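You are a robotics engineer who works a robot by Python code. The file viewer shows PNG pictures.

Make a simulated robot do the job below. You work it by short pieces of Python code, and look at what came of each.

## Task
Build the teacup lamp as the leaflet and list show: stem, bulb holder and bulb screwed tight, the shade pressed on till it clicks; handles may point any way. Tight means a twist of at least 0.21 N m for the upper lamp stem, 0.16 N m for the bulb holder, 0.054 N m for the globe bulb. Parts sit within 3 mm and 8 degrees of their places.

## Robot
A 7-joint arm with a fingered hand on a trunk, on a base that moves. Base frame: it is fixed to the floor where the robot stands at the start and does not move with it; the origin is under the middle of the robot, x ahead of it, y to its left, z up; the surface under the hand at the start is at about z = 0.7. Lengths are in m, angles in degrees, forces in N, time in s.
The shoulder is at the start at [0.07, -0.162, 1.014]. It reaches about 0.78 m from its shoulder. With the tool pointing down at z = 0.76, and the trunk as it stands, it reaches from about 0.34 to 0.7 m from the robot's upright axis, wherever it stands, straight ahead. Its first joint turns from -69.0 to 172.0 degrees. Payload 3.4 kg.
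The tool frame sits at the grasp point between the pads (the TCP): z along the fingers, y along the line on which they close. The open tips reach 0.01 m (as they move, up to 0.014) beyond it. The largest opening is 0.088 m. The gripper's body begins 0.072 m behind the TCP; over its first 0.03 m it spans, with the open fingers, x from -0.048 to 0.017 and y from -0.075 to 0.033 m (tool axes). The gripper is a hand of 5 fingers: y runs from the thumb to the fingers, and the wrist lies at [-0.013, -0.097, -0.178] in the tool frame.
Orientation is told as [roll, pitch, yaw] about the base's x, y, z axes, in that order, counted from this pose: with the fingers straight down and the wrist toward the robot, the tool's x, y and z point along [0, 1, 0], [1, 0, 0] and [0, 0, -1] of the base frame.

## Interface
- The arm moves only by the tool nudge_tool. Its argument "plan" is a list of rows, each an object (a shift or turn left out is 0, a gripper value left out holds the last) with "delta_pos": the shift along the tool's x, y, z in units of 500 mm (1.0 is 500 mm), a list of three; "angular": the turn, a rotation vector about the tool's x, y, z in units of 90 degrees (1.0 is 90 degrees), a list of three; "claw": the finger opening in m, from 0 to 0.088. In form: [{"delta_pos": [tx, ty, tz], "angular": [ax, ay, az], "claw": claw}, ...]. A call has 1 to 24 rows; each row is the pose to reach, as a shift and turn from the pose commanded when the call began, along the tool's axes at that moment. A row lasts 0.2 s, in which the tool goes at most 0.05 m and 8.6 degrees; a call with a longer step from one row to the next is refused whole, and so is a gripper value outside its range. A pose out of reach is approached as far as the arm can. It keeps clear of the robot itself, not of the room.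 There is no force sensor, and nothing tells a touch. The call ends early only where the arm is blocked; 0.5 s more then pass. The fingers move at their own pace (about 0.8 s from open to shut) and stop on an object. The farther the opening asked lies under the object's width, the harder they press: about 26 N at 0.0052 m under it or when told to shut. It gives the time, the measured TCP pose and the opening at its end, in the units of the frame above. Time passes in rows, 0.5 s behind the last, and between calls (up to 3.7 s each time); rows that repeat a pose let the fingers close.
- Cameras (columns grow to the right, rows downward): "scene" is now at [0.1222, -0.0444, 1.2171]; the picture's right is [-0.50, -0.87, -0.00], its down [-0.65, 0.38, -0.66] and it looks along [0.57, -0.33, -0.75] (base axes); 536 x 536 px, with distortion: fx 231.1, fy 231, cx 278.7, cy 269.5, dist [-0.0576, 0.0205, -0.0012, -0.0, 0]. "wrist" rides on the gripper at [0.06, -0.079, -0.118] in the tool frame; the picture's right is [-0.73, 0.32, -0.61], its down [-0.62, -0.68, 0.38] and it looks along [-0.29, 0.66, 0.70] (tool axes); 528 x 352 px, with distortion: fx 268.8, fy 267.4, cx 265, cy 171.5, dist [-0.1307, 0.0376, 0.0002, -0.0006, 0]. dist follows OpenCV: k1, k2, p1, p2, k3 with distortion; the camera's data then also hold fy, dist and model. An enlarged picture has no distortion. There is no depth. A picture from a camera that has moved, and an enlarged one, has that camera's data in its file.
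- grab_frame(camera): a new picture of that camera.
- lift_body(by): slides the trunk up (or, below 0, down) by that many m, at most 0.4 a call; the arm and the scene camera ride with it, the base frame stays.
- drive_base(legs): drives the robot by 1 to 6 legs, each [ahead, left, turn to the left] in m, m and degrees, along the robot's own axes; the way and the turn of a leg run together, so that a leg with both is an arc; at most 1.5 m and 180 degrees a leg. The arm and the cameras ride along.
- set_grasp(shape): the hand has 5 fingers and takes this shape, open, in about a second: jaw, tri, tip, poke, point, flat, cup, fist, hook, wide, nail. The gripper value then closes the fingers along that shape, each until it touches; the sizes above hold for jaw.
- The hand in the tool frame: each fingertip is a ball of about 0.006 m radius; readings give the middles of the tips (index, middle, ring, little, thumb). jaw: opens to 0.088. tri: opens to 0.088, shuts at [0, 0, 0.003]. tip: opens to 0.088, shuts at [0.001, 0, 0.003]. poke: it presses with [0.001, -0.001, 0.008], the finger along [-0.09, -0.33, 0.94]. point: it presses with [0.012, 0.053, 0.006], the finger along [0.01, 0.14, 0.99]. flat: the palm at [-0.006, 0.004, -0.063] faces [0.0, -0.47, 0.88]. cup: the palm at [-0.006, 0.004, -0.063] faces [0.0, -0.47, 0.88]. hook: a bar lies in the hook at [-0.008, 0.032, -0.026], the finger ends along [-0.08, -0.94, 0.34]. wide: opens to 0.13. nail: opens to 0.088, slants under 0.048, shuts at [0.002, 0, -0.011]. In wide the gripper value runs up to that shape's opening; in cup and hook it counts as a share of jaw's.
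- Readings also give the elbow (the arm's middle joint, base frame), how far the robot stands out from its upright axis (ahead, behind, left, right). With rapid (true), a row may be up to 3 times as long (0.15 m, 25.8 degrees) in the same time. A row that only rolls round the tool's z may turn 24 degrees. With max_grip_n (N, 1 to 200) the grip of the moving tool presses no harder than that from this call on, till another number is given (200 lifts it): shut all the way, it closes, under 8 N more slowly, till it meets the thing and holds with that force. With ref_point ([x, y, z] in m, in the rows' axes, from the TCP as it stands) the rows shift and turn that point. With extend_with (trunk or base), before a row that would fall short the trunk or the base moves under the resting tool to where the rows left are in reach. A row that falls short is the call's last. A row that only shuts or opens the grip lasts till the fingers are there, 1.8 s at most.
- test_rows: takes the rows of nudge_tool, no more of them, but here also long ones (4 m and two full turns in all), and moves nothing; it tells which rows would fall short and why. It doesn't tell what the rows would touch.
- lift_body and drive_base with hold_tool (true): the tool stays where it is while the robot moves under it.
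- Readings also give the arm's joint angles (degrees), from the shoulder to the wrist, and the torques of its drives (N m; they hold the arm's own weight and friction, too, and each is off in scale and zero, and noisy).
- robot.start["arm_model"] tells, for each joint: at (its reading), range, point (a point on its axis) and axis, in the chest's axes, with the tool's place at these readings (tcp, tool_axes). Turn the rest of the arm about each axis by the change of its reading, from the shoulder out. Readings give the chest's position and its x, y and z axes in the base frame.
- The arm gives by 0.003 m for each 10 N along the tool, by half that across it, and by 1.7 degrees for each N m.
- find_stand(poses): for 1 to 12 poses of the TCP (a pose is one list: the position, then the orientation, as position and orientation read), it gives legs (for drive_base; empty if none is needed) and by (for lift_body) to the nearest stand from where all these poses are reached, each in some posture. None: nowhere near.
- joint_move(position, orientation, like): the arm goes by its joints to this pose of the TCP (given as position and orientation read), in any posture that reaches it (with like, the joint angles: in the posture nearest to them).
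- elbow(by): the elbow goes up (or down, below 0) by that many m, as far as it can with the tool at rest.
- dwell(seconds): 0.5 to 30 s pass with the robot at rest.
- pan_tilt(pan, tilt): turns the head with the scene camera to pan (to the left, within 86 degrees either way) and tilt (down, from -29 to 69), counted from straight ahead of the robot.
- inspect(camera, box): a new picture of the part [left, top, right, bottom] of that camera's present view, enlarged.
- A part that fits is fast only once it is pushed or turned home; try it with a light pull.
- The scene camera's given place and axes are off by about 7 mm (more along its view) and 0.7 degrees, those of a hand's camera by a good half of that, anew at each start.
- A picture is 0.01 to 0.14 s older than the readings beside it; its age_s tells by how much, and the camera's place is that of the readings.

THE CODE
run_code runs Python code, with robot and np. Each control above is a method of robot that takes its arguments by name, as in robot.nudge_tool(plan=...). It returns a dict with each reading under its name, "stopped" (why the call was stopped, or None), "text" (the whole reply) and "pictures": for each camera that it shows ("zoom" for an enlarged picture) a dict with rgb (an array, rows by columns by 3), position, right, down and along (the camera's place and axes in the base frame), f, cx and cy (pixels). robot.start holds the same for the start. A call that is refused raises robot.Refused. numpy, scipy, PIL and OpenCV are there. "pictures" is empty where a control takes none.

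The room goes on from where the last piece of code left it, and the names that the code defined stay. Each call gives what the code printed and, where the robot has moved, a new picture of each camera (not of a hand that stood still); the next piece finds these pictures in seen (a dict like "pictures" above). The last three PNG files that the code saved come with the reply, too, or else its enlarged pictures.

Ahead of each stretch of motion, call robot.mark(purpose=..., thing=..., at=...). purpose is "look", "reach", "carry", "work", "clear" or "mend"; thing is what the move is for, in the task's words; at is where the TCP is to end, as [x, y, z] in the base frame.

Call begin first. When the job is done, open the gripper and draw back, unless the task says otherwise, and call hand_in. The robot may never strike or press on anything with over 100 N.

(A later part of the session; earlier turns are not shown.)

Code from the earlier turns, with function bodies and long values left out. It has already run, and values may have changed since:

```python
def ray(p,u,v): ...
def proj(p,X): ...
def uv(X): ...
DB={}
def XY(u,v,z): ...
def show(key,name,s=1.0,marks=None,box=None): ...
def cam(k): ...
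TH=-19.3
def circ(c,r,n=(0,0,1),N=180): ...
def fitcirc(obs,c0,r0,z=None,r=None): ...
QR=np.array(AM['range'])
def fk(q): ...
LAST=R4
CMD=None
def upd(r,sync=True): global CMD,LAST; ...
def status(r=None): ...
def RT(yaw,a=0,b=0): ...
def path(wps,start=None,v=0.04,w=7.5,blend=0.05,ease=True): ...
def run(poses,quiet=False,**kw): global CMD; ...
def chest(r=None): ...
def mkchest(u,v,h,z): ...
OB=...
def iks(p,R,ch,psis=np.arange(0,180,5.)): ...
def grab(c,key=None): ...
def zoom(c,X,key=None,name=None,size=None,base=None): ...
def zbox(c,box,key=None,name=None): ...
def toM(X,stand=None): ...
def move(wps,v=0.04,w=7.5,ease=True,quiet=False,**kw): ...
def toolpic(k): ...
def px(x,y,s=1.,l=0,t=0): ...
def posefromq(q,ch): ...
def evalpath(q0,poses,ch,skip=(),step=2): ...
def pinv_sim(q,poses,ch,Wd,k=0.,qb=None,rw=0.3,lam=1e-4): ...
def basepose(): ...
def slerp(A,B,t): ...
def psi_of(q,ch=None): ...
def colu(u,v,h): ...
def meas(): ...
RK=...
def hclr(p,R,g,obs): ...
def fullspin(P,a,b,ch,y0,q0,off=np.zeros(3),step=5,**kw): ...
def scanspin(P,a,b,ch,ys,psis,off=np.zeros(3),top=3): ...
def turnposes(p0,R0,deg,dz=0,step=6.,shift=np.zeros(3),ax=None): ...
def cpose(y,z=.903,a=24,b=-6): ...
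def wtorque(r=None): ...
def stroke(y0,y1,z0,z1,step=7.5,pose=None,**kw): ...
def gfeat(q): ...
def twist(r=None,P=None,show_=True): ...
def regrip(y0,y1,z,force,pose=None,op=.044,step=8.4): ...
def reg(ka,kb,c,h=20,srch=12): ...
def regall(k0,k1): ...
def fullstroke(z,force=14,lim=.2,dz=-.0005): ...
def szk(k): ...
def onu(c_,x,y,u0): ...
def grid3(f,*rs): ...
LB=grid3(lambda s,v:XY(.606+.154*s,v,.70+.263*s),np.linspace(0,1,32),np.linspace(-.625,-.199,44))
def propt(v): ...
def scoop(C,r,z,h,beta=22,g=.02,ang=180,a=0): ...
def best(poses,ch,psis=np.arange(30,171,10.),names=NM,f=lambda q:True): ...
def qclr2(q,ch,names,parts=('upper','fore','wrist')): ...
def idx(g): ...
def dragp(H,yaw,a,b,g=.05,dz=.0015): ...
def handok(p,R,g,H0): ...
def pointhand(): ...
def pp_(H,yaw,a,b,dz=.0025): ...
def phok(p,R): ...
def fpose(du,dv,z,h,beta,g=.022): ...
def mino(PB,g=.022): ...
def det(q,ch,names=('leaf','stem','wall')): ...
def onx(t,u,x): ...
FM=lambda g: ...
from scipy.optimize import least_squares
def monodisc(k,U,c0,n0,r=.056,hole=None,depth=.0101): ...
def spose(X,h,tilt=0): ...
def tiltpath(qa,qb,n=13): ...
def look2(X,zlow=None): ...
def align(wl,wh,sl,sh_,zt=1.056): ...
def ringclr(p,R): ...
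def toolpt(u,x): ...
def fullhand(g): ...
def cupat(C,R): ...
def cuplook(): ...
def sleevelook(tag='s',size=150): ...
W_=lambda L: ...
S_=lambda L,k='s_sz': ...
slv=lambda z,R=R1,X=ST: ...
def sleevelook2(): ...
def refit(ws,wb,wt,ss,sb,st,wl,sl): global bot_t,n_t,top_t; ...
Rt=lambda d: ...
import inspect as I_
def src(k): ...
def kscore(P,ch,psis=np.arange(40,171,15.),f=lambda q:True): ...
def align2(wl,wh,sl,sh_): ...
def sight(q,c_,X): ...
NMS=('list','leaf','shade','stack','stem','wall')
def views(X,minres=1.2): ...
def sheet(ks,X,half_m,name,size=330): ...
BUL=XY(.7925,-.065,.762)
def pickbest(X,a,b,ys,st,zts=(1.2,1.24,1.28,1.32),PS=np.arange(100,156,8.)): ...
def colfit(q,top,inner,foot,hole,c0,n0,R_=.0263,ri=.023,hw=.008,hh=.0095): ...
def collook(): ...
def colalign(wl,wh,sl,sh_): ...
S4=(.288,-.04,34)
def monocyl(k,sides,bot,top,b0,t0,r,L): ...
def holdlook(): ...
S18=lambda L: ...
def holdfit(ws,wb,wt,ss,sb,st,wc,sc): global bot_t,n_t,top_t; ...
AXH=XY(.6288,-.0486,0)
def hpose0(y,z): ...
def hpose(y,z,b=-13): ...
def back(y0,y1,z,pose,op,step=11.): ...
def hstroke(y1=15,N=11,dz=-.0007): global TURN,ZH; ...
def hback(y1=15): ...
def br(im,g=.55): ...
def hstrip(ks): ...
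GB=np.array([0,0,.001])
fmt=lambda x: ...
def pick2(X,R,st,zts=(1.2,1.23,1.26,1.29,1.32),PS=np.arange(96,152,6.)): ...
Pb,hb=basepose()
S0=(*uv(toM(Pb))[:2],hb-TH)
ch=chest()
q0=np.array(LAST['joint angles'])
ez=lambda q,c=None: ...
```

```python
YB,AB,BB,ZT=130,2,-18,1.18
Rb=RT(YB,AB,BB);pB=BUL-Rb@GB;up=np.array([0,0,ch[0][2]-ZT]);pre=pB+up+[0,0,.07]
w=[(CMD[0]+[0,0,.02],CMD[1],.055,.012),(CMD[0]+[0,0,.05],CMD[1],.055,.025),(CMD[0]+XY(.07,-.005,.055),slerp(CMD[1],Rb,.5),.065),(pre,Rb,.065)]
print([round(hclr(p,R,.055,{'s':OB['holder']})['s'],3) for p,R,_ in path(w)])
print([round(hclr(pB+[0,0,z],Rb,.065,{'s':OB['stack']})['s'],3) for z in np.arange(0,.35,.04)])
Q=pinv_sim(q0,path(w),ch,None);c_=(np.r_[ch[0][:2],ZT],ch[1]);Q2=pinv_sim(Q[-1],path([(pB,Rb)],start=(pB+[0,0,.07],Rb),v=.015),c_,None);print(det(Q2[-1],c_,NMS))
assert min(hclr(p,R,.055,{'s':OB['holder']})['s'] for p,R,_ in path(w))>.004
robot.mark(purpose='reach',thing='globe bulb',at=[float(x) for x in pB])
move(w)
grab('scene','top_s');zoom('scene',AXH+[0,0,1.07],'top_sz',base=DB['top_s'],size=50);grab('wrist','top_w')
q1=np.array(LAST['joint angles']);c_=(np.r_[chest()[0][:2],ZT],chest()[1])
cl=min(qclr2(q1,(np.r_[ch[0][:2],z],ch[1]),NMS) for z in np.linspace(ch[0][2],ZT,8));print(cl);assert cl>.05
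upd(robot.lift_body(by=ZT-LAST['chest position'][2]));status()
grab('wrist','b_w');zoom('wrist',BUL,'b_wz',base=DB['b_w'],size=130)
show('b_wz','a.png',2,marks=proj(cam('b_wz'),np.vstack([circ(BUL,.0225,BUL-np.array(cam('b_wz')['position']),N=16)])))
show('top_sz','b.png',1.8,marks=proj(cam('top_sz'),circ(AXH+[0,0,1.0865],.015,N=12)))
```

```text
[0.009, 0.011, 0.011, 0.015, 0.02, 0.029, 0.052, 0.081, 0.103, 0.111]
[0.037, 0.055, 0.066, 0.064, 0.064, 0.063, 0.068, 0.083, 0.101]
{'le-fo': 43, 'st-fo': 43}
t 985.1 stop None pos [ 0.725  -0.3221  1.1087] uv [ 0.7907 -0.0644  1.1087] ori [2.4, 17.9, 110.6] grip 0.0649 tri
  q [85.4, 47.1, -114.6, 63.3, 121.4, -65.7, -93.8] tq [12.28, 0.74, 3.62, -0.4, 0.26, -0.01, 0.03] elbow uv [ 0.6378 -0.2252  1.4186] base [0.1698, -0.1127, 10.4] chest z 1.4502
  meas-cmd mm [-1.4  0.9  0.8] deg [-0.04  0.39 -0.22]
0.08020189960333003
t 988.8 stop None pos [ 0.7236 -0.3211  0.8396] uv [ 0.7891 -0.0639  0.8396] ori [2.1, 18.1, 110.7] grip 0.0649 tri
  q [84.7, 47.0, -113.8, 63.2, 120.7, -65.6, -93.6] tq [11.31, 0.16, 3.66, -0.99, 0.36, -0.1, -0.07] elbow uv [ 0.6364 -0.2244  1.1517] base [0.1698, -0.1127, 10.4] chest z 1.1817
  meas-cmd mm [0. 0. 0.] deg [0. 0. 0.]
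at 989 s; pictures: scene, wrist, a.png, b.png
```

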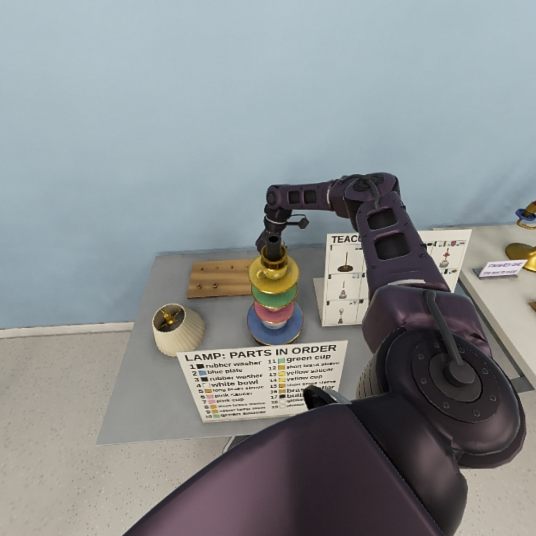

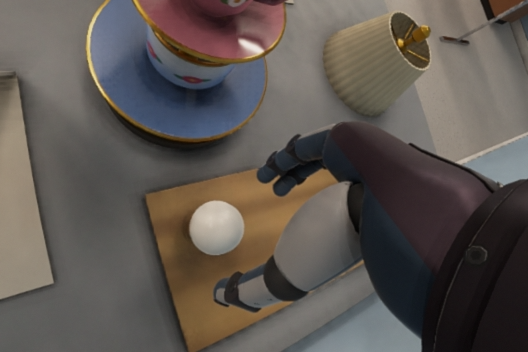

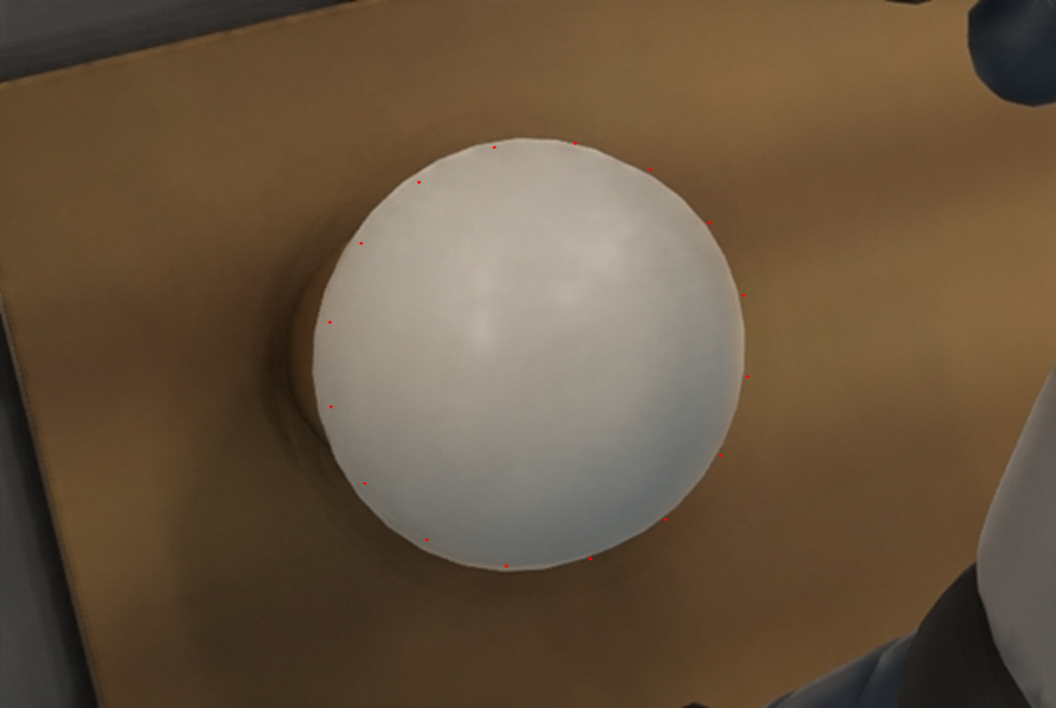

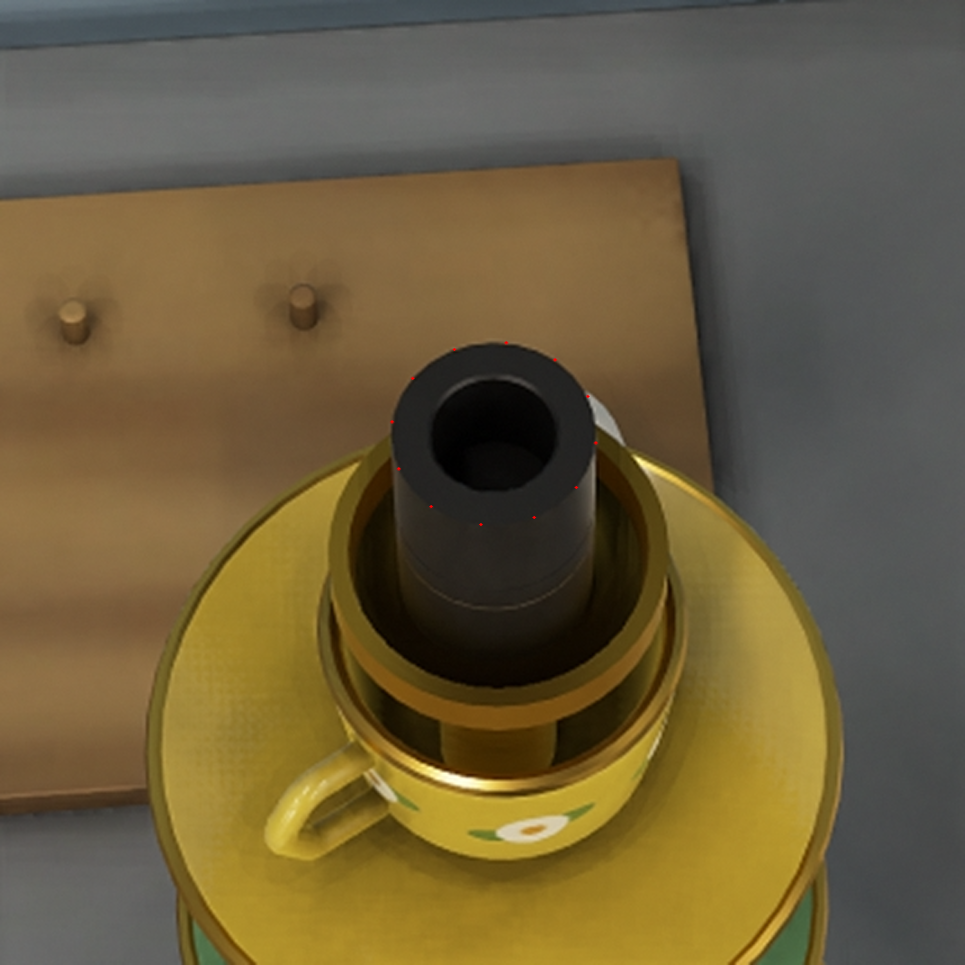

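```python
grab('scene','low_s');zoom('scene',AXH+[0,0,1.03],'low_sz',base=DB['low_s'],size=70);show('low_sz','b.png',1.8)
def bulbsil(k,C,r=.0225,thr=None,N=48):
    q=cam(k);im=DB[k]['rgb'].astype(float);g=im[...,2];d=C-np.array(q['position']);U=proj(q,circ(C,r,d/np.linalg.norm(d),N=N));u0=proj(q,C);o=[]
    from scipy.ndimage import map_coordinates as mc
    for u in U:
        s=np.linspace(.82,1.18,73);P_=u0+s[:,None]*(u-u0)
        if P_.min()<1 or P_[:,0].max()>im.shape[1]-2 or P_[:,1].max()>im.shape[0]-2: continue
        v=mc(g,P_[:,::-1].T,order=1);dv=np.gradient(v);i=np.argmin(dv)
        if 2<i<70 and v[max(i-8,0)]-v[min(i+8,72)]>25: o.append(P_[i])
    return np.array(o)
def sphres(k,U,C,r):
    q=cam(k);o=[]
    for u in U:
        p,d=ray(q,*u);o.append(np.linalg.norm(np.cross(C-p,d/np.linalg.norm(d)))-r)
    return np.array(o)*1000
KS=['b_wz','r1_wz','w5_rackR','s4_rod','s5_rod','s3_rackR','w31r','rk_s','r2_wz','w6_rack'];SI={k:bulbsil(k,BUL) for k in KS};print({k:len(v) for k,v in SI.items()})
f=least_squares(lambda x:np.concatenate([sphres(k,SI[k],x[:3],x[3]) for k in KS if len(SI[k])]),np.r_[BUL,.0225],x_scale=.001,loss='cauchy',f_scale=.5);print(uv(f.x[:3]),f.x[3],{k:np.median(sphres(k,SI[k],f.x[:3],f.x[3])).round(2) for k in KS if len(SI[k])})
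for r_ in (.0225,.023):
    g=least_squares(lambda x:sphres('b_wz',SI['b_wz'],x,r_),BUL,x_scale=.001,loss='cauchy',f_scale=.3);print(r_,uv(g.x),np.abs(g.fun).mean())
for k in KS:
    if len(SI[k])>15:
        g=least_squares(lambda x:sphres(k,SI[k],np.r_[x[:2],f.x[2]],x[2]),np.r_[BUL[:2],.0225],x_scale=.001,loss='cauchy',f_scale=.3);print(k,uv(np.r_[g.x[:2],0])[:2],g.x[2].round(4),np.abs(g.fun).mean().round(2))
```

```text
{'b_wz': 48, 'r1_wz': 48, 'w5_rackR': 36, 's4_rod': 47, 's5_rod': 48, 's3_rackR': 48, 'w31r': 34, 'rk_s': 48, 'r2_wz': 22, 'w6_rack': 48}
[ 0.7929 -0.065   0.7614] 0.022492594899483163 {'b_wz': np.float64(0.18), 'r1_wz': np.float64(-0.08), 'w5_rackR': np.float64(0.21), 's4_rod': np.float64(0.0), 's5_rod': np.float64(-0.04), 's3_rackR': np.float64(0.31), 'w31r': np.float64(1.28), 'rk_s': np.float64(-0.0), 'r2_wz': np.float64(-1.99), 'w6_rack': np.float64(-0.12)}
0.0225 [ 0.7921 -0.0666  0.7639] 0.12008850184062429
0.023 [ 0.7926 -0.0652  0.759 ] 0.12263115731066869
b_wz [ 0.7923 -0.0658] 0.0228 0.12
r1_wz [ 0.7911 -0.0661] 0.0225 0.1
w5_rackR [ 0.7932 -0.0647] 0.0226 0.14
s4_rod [ 0.7928 -0.0646] 0.0224 0.44
s5_rod [ 0.7931 -0.0648] 0.0224 0.46
s3_rackR [ 0.794  -0.0647] 0.0225 0.5
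w31r [ 0.7946 -0.0633] 0.0235 0.54
rk_s [ 0.7927 -0.0652] 0.0225 0.24
r2_wz [ 0.7912 -0.0671] 0.0225 0.04
w6_rack [ 0.7933 -0.0651] 0.0223 0.12
at 989 s; pictures: b.png
```

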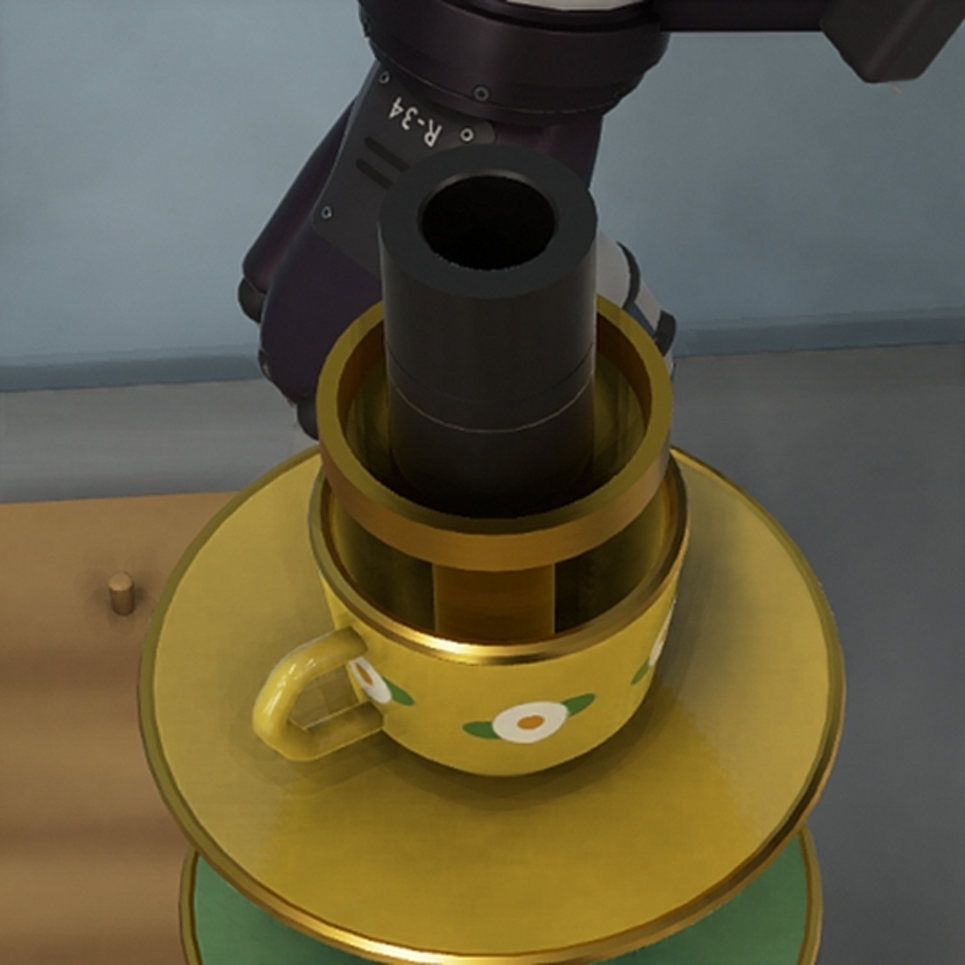

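```python
BUL=XY(.7922,-.0663,.763);GB=np.array([0,0,.0015]);pB=BUL-Rb@GB
w=[(pB+[0,0,.035],Rb,.062,.018),(pB,Rb,.062,.01)]
Q=pinv_sim(LAST['joint angles'],path(w),chest(),None);print(det(Q[-1],chest(),NMS));assert qclr2(Q[-1],chest(),NMS)>.03
move(w)
def sphtool(k,C0,r=.0225,drop=None):
    pm,Rm=meas();U=bulbsil(k,C0,N=72)
    g=least_squares(lambda x:sphres(k,U,x,r),C0,x_scale=.001,loss='cauchy',f_scale=.2);ok=np.abs(g.fun)<.4
    print(len(U),ok.sum(),'centre',uv(g.x),'in tool mm',(Rm.T@(g.x-pm)*1000).round(1));return g.x,U[ok]
grab('wrist','b_w');zoom('wrist',BUL,'b_wz',base=DB['b_w'],size=170)
C,U=sphtool('b_wz',BUL);show('b_wz','a.png',2,marks=U);print(np.array(LAST['fingertips'])[[0,1,4]])
```

```text
{'le-fo': 43, 'st-fo': 44}
t 990.7 stop None pos [ 0.7259 -0.3243  0.7634] uv [ 0.7923 -0.0662  0.7634] ori [2.2, 18.1, 110.7] grip 0.0623 tri
  q [72.2, 40.1, -109.4, 48.0, 122.2, -62.7, -102.8] tq [11.75, 1.75, 2.92, -0.95, 0.29, -0.18, -0.07] elbow uv [ 0.6352 -0.1947  1.0952] base [0.1698, -0.1127, 10.4] chest z 1.1816
  meas-cmd mm [ 0.2 -0.3 -1. ] deg [-0.16  0.14 -0.06]
46 43 centre [ 0.7934 -0.0665  0.7628] in tool mm [-0.7 -0.7  0.9]
[[ 0.0067  0.0366  0.0025]
 [-0.0068  0.0366  0.0028]
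 [-0.0005 -0.0379  0.0032]]
at 991 s; pictures: scene, wrist, a.png
```

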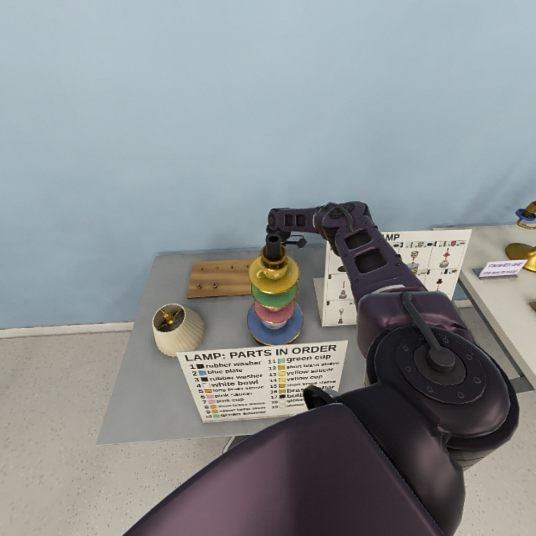

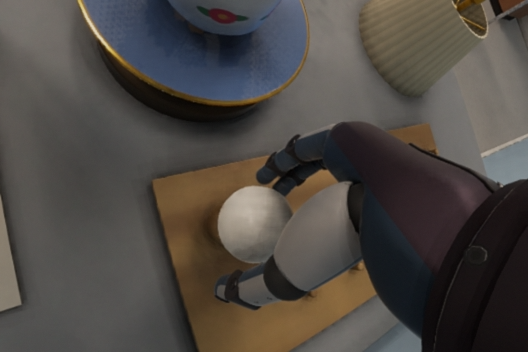

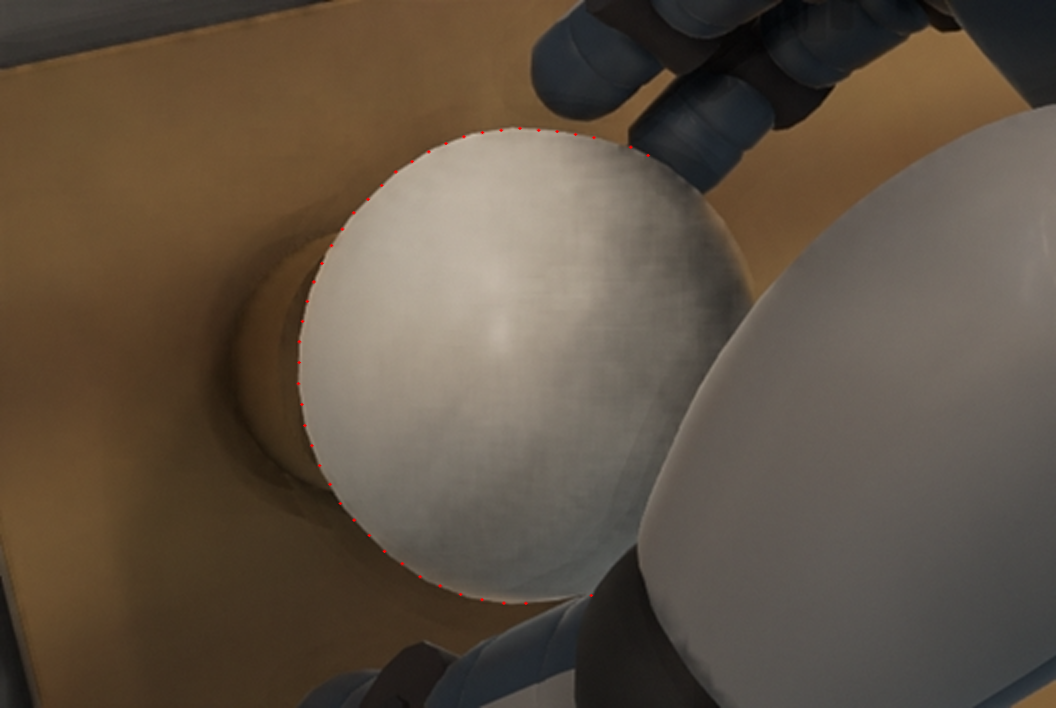

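```python
p2=CMD[0].copy()
run([(p2,Rb,0.0)],max_grip_n=6,quiet=True);print(np.array(LAST['fingertips'])[[0,1,4]],LAST['grip_width'])
if LAST['grip_width']>.046: run([(p2,Rb,0.0)],quiet=True);print(np.array(LAST['fingertips'])[[0,1,4]],LAST['grip_width'])
assert .034<LAST['grip_width']<.046
grab('wrist','b_w');zbox('wrist',[170,170,320,280],'b_wz0');C,U=sphtool('b_wz0',BUL)
robot.mark(purpose='carry',thing='globe bulb',at=[float(x) for x in AXH+[0,0,1.125]])
pm,Rm=meas();n_t=Rm.T@np.array([0,0,1.]);c_t=Rm.T@(C-pm)
move([(CMD[0]+[0,0,.024],Rb,0.0,.007),(CMD[0]+[0,0,.07],Rb,0.0,.016)]);print(np.array(LAST['fingertips'])[[0,1,4]],LAST['grip_width'])
pm,Rm=meas();grab('wrist','b_w');zbox('wrist',[170,170,320,280],'b_wz');C,U=sphtool('b_wz',pm+Rm@c_t)
show('b_wz','a.png',2,marks=proj(cam('b_wz'),circ(C-.052*Rm@n_t,.008,Rm@n_t,N=16)))
```

```text
[[ 0.0079  0.0242  0.0028]
 [-0.0073  0.0227  0.0025]
 [-0.0002 -0.0258  0.0032]] 0.0365
41 35 centre [ 0.7942 -0.0678  0.7637] in tool mm [-0.4 -2.3  0.6]
t 994.5 stop None pos [ 0.7261 -0.3236  0.8335] uv [ 0.7922 -0.0654  0.8335] ori [2.2, 18.1, 110.8] grip 0.035 tri
  q [83.0, 46.6, -112.0, 61.3, 120.0, -66.2, -94.6] tq [12.27, 1.43, 3.61, -0.64, 0.26, -0.16, 0.01] elbow uv [ 0.6378 -0.2204  1.143 ] base [0.1698, -0.1127, 10.4] chest z 1.1813
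  meas-cmd mm [ 0.4  0.4 -0.9] deg [-0.16  0.14  0.04]
[[ 0.006   0.0232  0.004 ]
 [-0.0073  0.0227  0.0025]
 [ 0.0001 -0.0274  0.0024]] 0.035
41 36 centre [ 0.7942 -0.0663  0.8338] in tool mm [-0.9 -1.9  0.3]
at 995 s; pictures: scene, wrist, a.png
```

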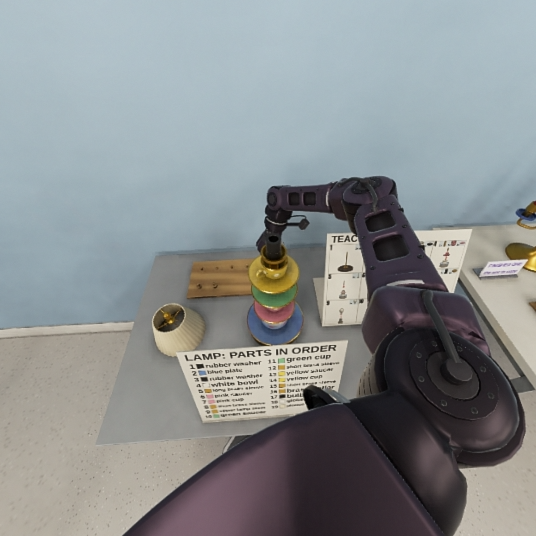

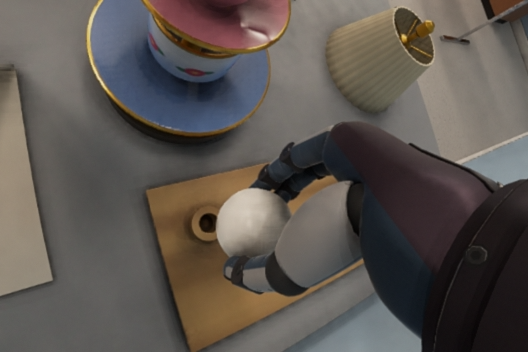

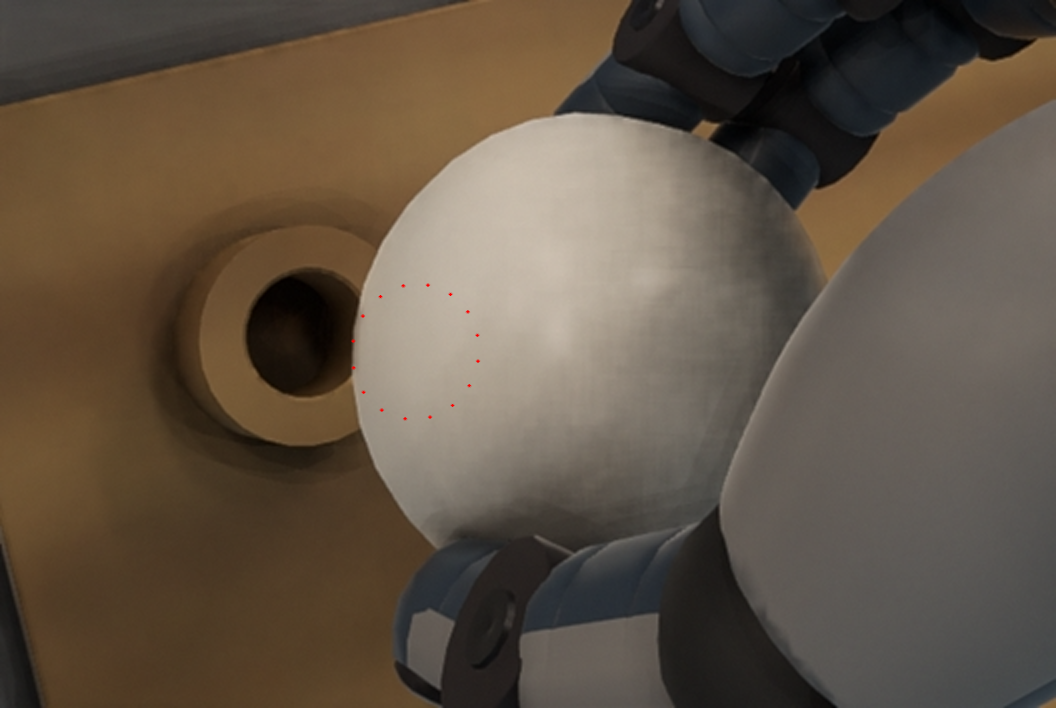

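```python
c_t=Rm.T@(C-pm);HELD=np.vstack([circ(c_t-h*n_t,r,n_t,N=12) for h,r in ((0,.0225),(.03,.01),(.052,.008))])
for k_ in ('bulb',): OB.pop(k_,None);RK.pop(k_,None)
upd(robot.lift_body(by=1.45-LAST['chest position'][2]));status()
def bulblook(tag='b',size=45):
    pm,Rm=meas();Cc=pm+Rm@c_t;n=Rm@n_t
    grab('wrist',tag+'_w');zbox('wrist',[150,170,320,290],tag+'_wz');grab('scene',tag+'_s');zoom('scene',Cc-.035*n,tag+'_sz',base=DB[tag+'_s'],size=size)
    q=cam(tag+'_sz');d=Cc-np.array(q['position'])
    show(tag+'_wz','a.png',2,marks=proj(cam(tag+'_wz'),circ(Cc-LB*n,.008,n,N=8)))
    show(tag+'_sz','b.png',1.8,marks=proj(q,np.vstack([circ(Cc-LB*n,.008,n,N=8),circ(Cc,.0225,d/np.linalg.norm(d),N=12)])))
    print('centre',uv(Cc),'cap',uv(Cc-LB*n),np.array(LAST['fingertips'])[[0,1,4]].round(4).tolist())
LB=.052;bulblook('b1')
```

```text
t 998.5 stop None pos [ 0.728  -0.3233  1.1001] uv [ 0.7939 -0.0645  1.1001] ori [2.3, 18.0, 110.7] grip 0.035 tri
  q [83.5, 46.1, -113.8, 61.1, 121.3, -65.3, -95.0] tq [12.35, 1.5, 3.16, -0.45, 0.26, -0.18, 0.04] elbow uv [ 0.6391 -0.2209  1.4123] base [0.1698, -0.1127, 10.4] chest z 1.4514
  meas-cmd mm [0. 0. 0.] deg [0. 0. 0.]
centre [ 0.7959 -0.0654  1.1004] cap [ 0.7957 -0.0654  1.0484] [[0.006, 0.0232, 0.004], [-0.0073, 0.0227, 0.0025], [0.0001, -0.0274, 0.0024]]
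at 999 s; pictures: scene, wrist, a.png, b.png
```

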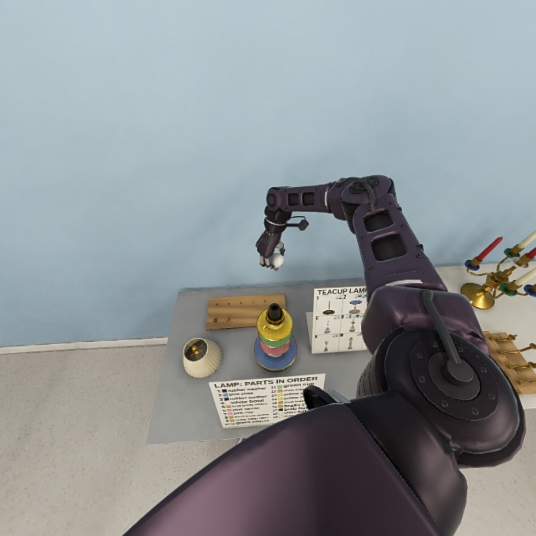

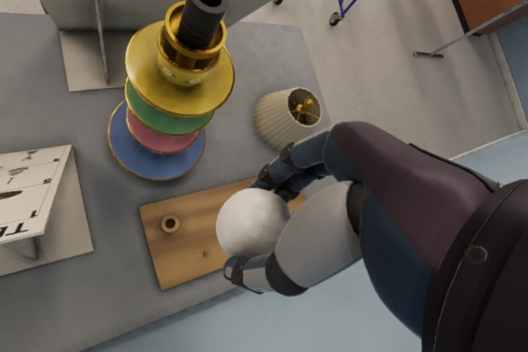

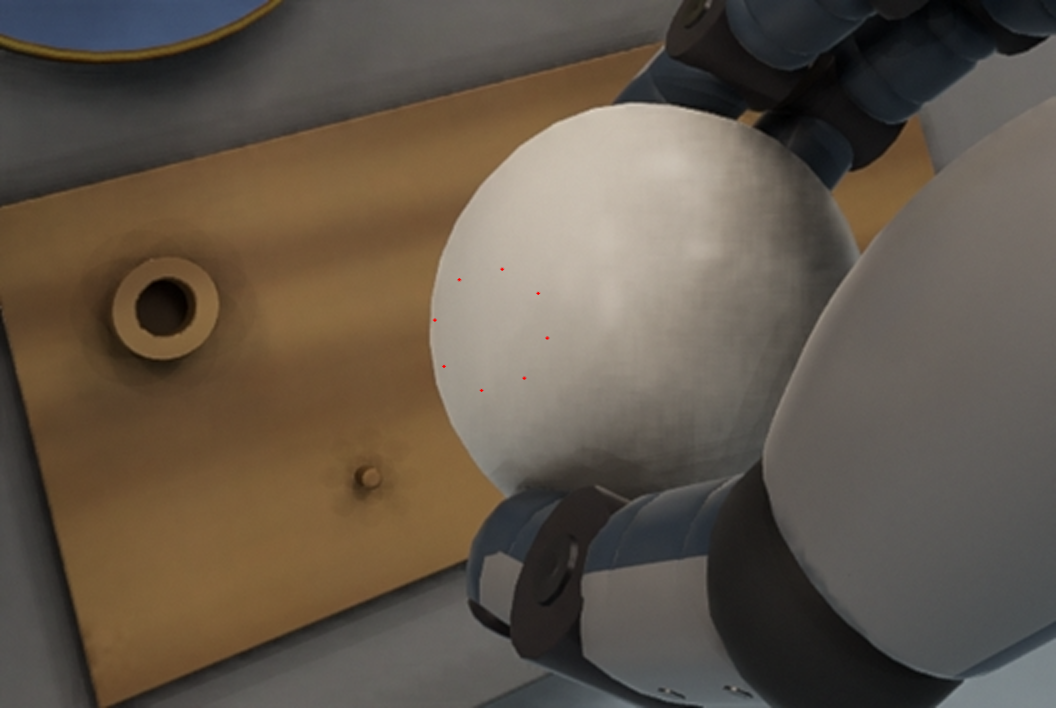

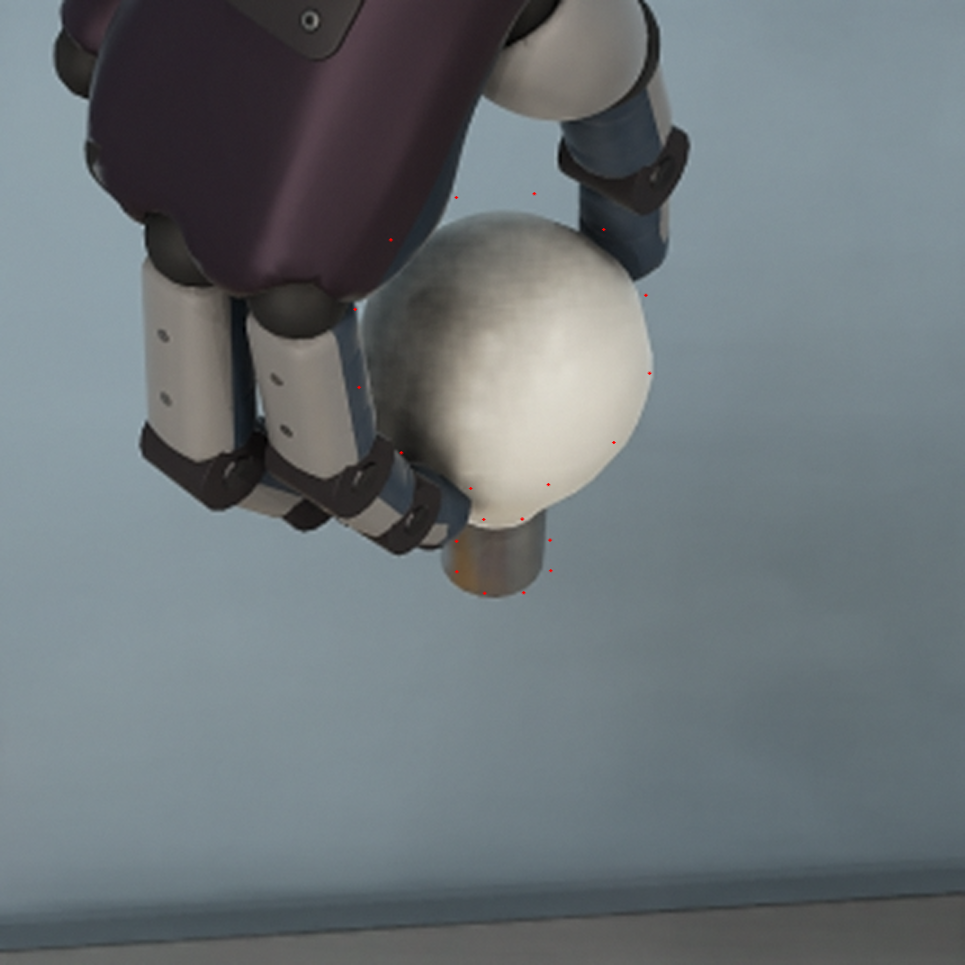

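```python
pm,Rm=meas();F=pm+np.array(LAST['fingertips'])[[0,1,4]]@Rm.T;q=cam('b1_sz')
mk=np.vstack([circ(f_,.006,(f_-np.array(q['position']))/np.linalg.norm(f_-np.array(q['position'])),N=12) for f_ in F])
show('b1_sz','a.png',4,marks=proj(q,mk),box=[150,90,400,350])
q=cam('b1_wz');mk=np.vstack([circ(f_,.006,(f_-np.array(q['position']))/np.linalg.norm(f_-np.array(q['position'])),N=12) for f_ in F]);show('b1_wz','b.png',2,marks=proj(q,mk))
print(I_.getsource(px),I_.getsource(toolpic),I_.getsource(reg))
```

```text
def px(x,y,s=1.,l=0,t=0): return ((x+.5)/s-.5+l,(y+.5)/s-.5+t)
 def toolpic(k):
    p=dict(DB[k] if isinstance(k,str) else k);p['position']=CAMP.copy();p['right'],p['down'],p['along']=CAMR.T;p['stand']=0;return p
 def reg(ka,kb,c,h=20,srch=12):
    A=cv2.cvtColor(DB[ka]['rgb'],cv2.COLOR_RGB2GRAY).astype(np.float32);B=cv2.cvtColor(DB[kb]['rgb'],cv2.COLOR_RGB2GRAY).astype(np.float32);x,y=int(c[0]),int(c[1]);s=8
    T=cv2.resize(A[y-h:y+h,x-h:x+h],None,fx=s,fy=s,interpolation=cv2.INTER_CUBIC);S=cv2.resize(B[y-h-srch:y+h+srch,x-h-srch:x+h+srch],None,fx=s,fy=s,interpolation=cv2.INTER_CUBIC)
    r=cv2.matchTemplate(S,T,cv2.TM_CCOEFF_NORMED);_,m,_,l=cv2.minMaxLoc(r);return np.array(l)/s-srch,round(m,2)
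at 999 s; pictures: a.png, b.png
```

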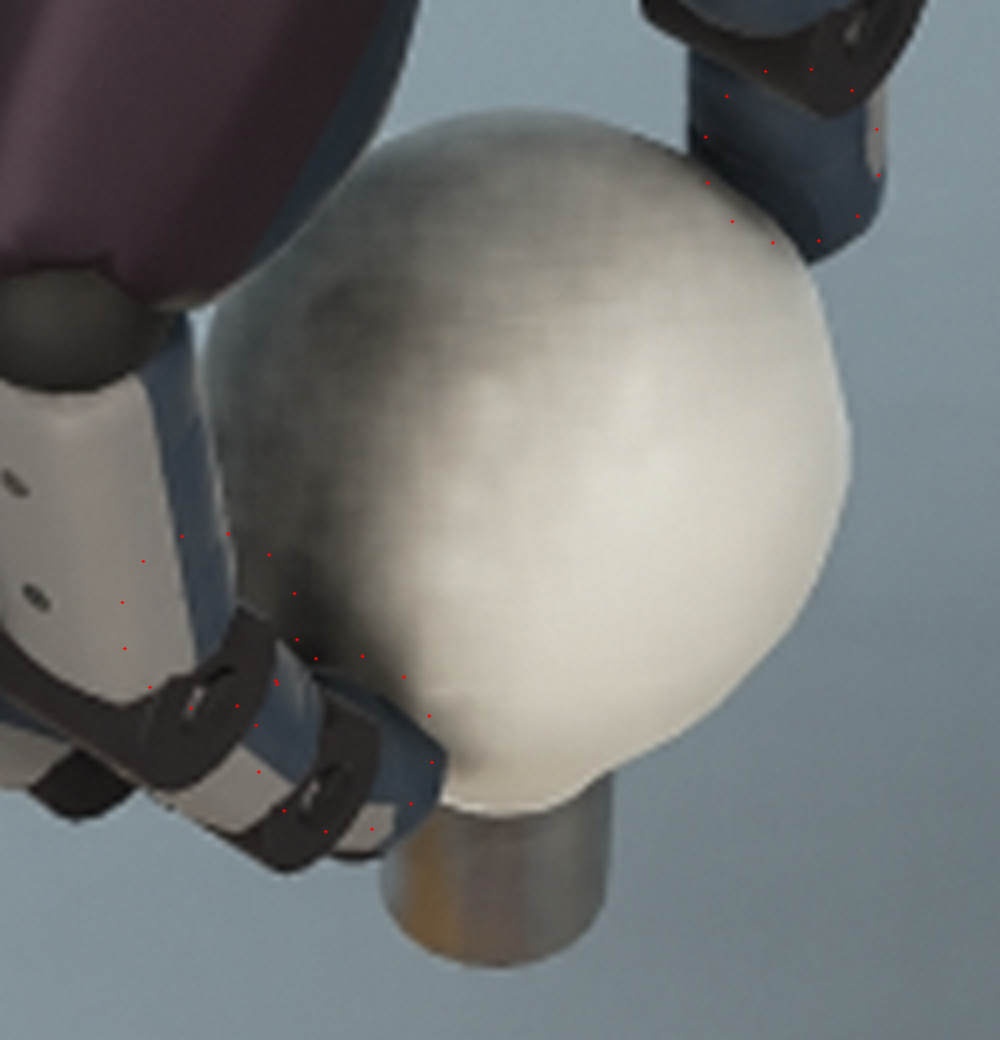

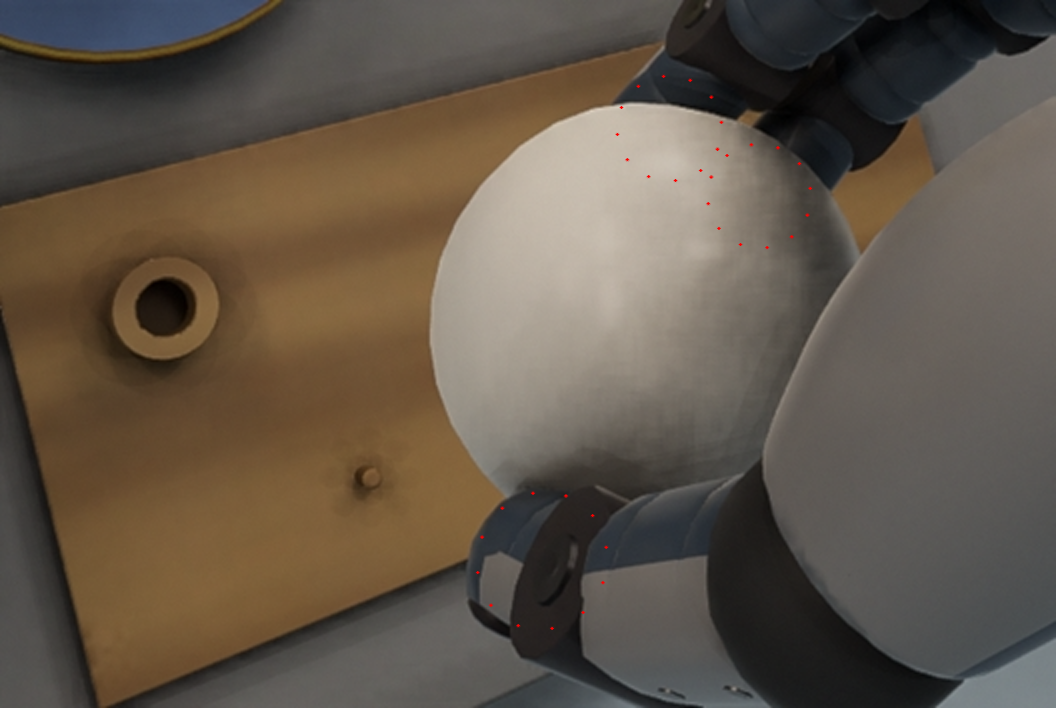

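```python
P4=lambda L,l=150,t=90:[px(x,y,4,l,t) for x,y in L]
BV={}
BV['b1']=dict(pose=meas(),globe=P4([(520,108),(440,120),(380,145),(610,120),(680,152),(810,275),(832,360),(850,440),(842,510),(815,580),(775,648),(215,310),(203,365)]),
  bot=P4([(385,895),(410,935),(450,960),(498,968),(545,958),(585,930),(604,897)]),side=P4([(612,785),(610,830),(607,875),(381,870)]),neck=P4([(441,800),(470,811),(500,815),(540,811),(575,798),(603,777)]))
ch=chest();q0=np.array(LAST['joint angles']);HT=AXH+[0,0,1.0865]
for y1 in (80,90,100):
    R1=RT(y1,AB,BB);pt=HT+[0,0,.015+LB]-R1@c_t
    w=[(CMD[0]*.6+pt*.4+[0,0,.038],slerp(CMD[1],R1,.4),0.0),(pt+[0,0,.004],R1,0.0),(pt,R1,0.0,.01)]
    Q,m,w_,e=evalpath(q0,path(w,v=.03),ch,(),1);Q2=pinv_sim(Q[-1],path([(pt-[0,0,.03],R1)],start=(pt,R1),v=.015),ch,None)
    ya,yb,Qs=fullspin(HT+[0,0,.035],AB,BB,ch,y1,Q2[-1],GB)
    print(y1,Q[-1].round(),m,w_,round(psi_of(Q[-1])),ya,yb,sight(Q[-1],ch,HT))
y1=90;R1=RT(y1,AB,BB);pt=HT+[0,0,.015+LB]-R1@c_t
w=[(CMD[0]*.6+pt*.4+[0,0,.038],slerp(CMD[1],R1,.4),0.0),(pt+[0,0,.004],R1,0.0),(pt,R1,0.0,.01)]
Q,m,w_,e=evalpath(q0,path(w,v=.03),ch,(),1);assert m>=5 and w_[0]>.01
move(w,v=.03);bulblook('b2')
```

```text
80 [ 102.   66. -127.  123.   78.  -46.    9.] 16 (0.017, 'holder', 'held') 110 230 0 (np.float64(0.028), 'cam')
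90 [ 102.   65. -127.  121.   84.  -47.   -5.] 16 (0.017, 'holder', 'held') 110 225 0 (np.float64(0.038), 'cam')
100 [ 101.   65. -126.  120.   89.  -48.  -18.] 16 (0.017, 'holder', 'held') 110 220 0 (np.float64(0.049), 'cam')
t 1000.7 stop None pos [ 0.5739 -0.2508  1.1549] uv [ 0.6245 -0.047   1.1549] ori [2.2, 17.9, 70.8] grip 0.0339 tri
  q [99.9, 66.1, -123.1, 122.2, 83.8, -48.8, -4.5] tq [7.5, -0.74, 4.19, 0.26, 0.2, 0.3, -0.1] elbow uv [ 0.6019 -0.3205  1.4546] base [0.1698, -0.1127, 10.4] chest z 1.4487
  meas-cmd mm [-3.3  0.8  1.7] deg [0.16 0.15 0.04]
centre [ 0.6254 -0.0489  1.1552] cap [ 0.6254 -0.0488  1.1032] [[0.0077, 0.023, 0.0037], [-0.0081, 0.023, 0.004], [0.0001, -0.0274, 0.0024]]
at 1001 s; pictures: scene, wrist, a.png, b.png
```

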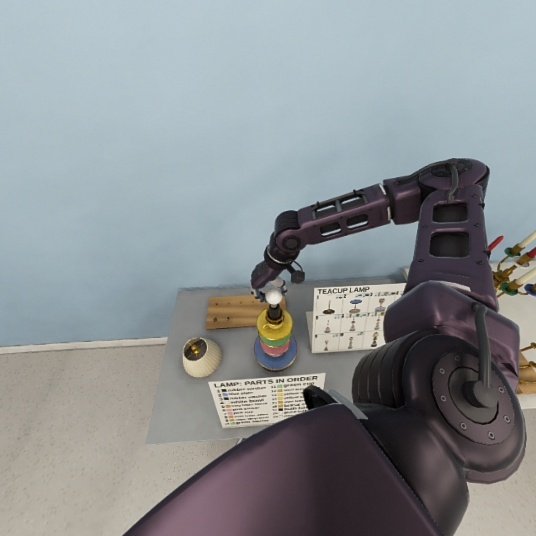

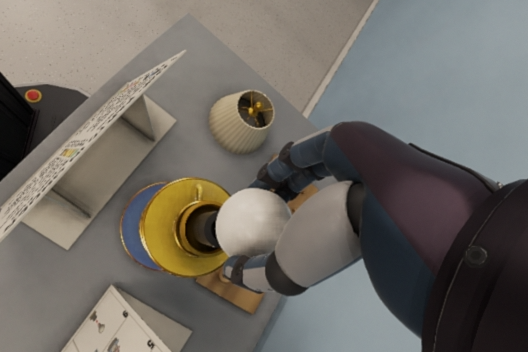

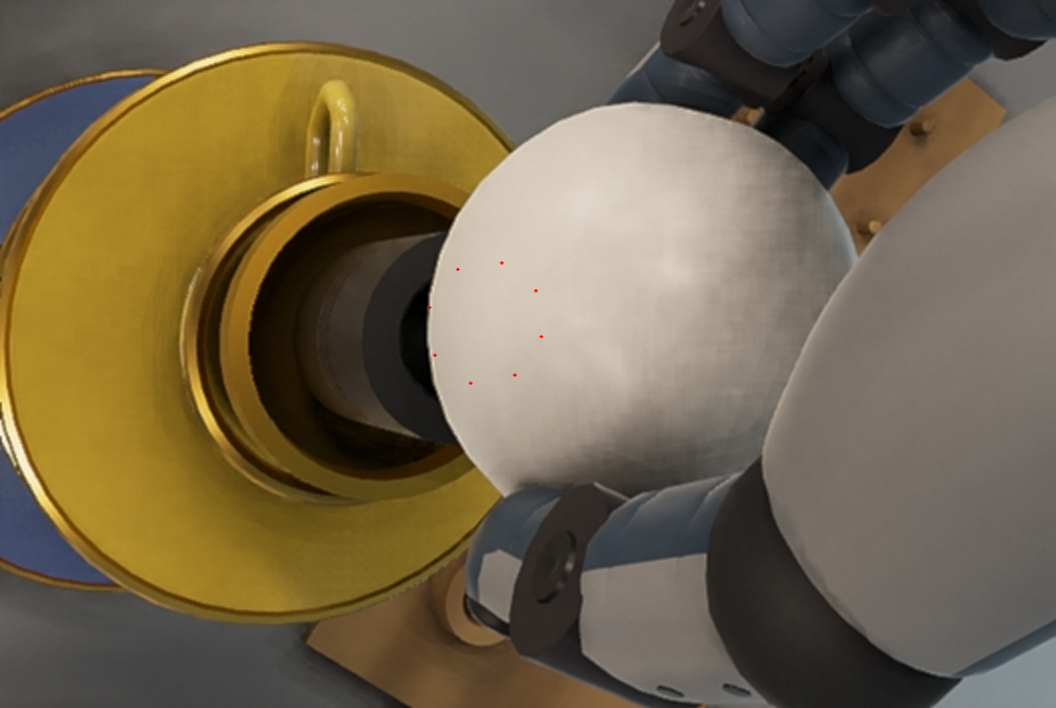

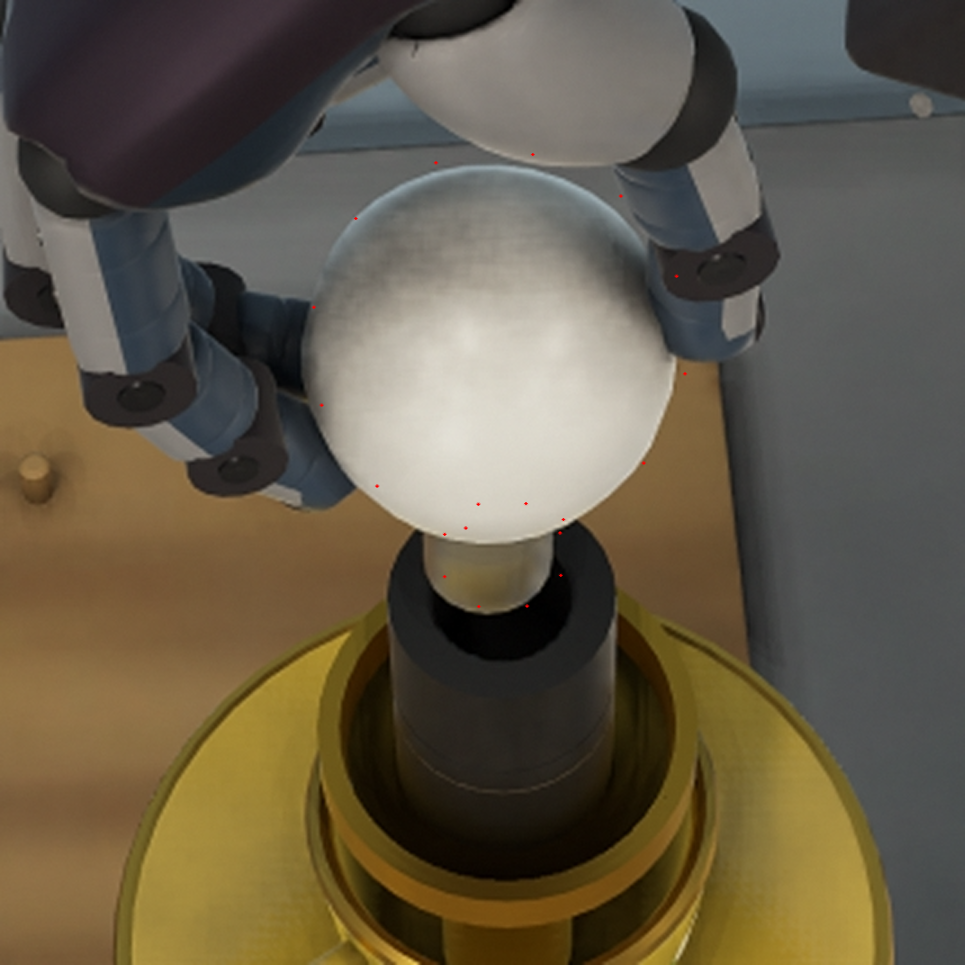

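```python
BV['b2']=dict(pose=meas(),globe=S18([(490,166),(420,178),(360,215),(322,267),(302,350),(311,418),(346,475),(400,518),(450,540),(490,544),(540,536),(600,505),(650,447),(677,365),(648,255),(600,200),(550,174)]),
  bot=S18([(428,578),(450,602),(487,614),(525,603),(547,578)]),side=S18([(423,540),(423,555),(553,540),(552,558)]),neck=[])
def axfit(keys,d0,fixL=None,prior=None):
    def res(x):
        d=x[:3];rc=x[3];rg=x[4];o=[]
        for i,k in enumerate(keys):
            V=BV[k];p_,R_=V['pose'];q=cam(k+'_sz');Cc=p_+R_@c_t+x[5+2*i]*np.array(q['right'])+x[6+2*i]*np.array(q['down']);B=Cc+R_@d;n=-R_@d/np.linalg.norm(d)
            o+=list(sphres(k+'_sz',V['globe'],Cc,rg)*.6)
            for u in V['side']:
                p,e=ray(q,*u);m=np.cross(e,n);o.append(1000*(abs((p-B)@m)/np.linalg.norm(m)-rc))
            for u in V['bot']:
                p,e=ray(q,*u);X=p+e*((B-p)@n)/(e@n);o.append(800*(np.linalg.norm(X-B)-rc))
        if fixL: o.append(3000*(np.linalg.norm(d)-fixL))
        return np.array(o)
    f=least_squares(res,np.r_[d0,.008,.0225,np.zeros(2*len(keys))],x_scale=.001);d=f.x[:3];L=np.linalg.norm(d);Rm=meas()[1]
    cov=np.linalg.inv(f.jac.T@f.jac)*np.mean(f.fun**2)
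    print('L %.4f rc %.4f rg %.4f'%(L,f.x[3],f.x[4]),'cap-globe mm',(uv(Rm@d)*1000).round(1),'sd',(np.sqrt(np.diag(cov))[:3]*1000).round(1),'shifts',(f.x[5:]*1000).round(1),'rms %.2f'%np.sqrt(np.mean(f.fun**2)));return d
d_t=axfit(['b1','b2'],-LB*n_t)
for L in (.050,.052,.054): axfit(['b1','b2'],-LB*n_t,L)
so=np.array(S18([(388,598),(396,560),(420,532),(570,521),(603,552),(617,598),(603,645),(560,682),(503,694),(445,682),(402,645)]));wo=np.array(W_([(363,343),(372,296),(395,262),(430,238),(372,390),(398,422),(440,443)]))
Hc,r_,e=fitcirc({'b2_sz':so,'b2_wz':wo},HT,.015,r=.015);print('holder top',uv(Hc),e)
Uw=W_([(427,325),(437,255),(470,192),(520,143),(580,111),(640,102),(720,114),(790,155),(835,205),(434,390),(460,447),(498,494)])
g=least_squares(lambda x:np.r_[sphres('b2_wz',Uw,x,.0224),sphres('b2_sz',BV['b2']['globe'],x,.0224)],meas()[0],x_scale=.001);Cg=g.x;pm,Rm=meas()
print('globe',uv(Cg),np.sqrt(np.mean(g.fun**2)),'tool',Rm.T@(Cg-pm),'globe-holder',uv(Cg-Hc)*1000,'cap-holder',uv(Cg+Rm@d_t-Hc)*1000)
```

```text
L 0.0497 rc 0.0081 rg 0.0222 cap-globe mm [  1.5   0.8 -49.6] sd [0.4 0.2 0.7] shifts [-0.1  2.3 -1.1  2. ] rms 0.29
L 0.0500 rc 0.0081 rg 0.0222 cap-globe mm [  1.7   0.7 -50. ] sd [0.2 0.2 0.1] shifts [-0.1  2.3 -1.2  2. ] rms 0.28
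L 0.0520 rc 0.0081 rg 0.0221 cap-globe mm [  2.6   0.3 -51.9] sd [0.3 0.2 0.1] shifts [ 0.2  2.  -1.4  2. ] rms 0.31
L 0.0539 rc 0.0081 rg 0.0220 cap-globe mm [  3.6  -0.  -53.8] sd [0.3 0.2 0.1] shifts [ 0.5  1.6 -1.6  1.9] rms 0.37
holder top [ 0.6295 -0.0488  1.085 ] 0.00028982634195425997
globe [ 0.6255 -0.0478  1.1524] 0.17042334784557958 tool [-0.001   0.      0.0026] globe-holder [-3.9959  1.0076 67.3851] cap-holder [-2.471   1.7833 17.7577]
at 1001 s; pictures: none, as the robot has not moved
```

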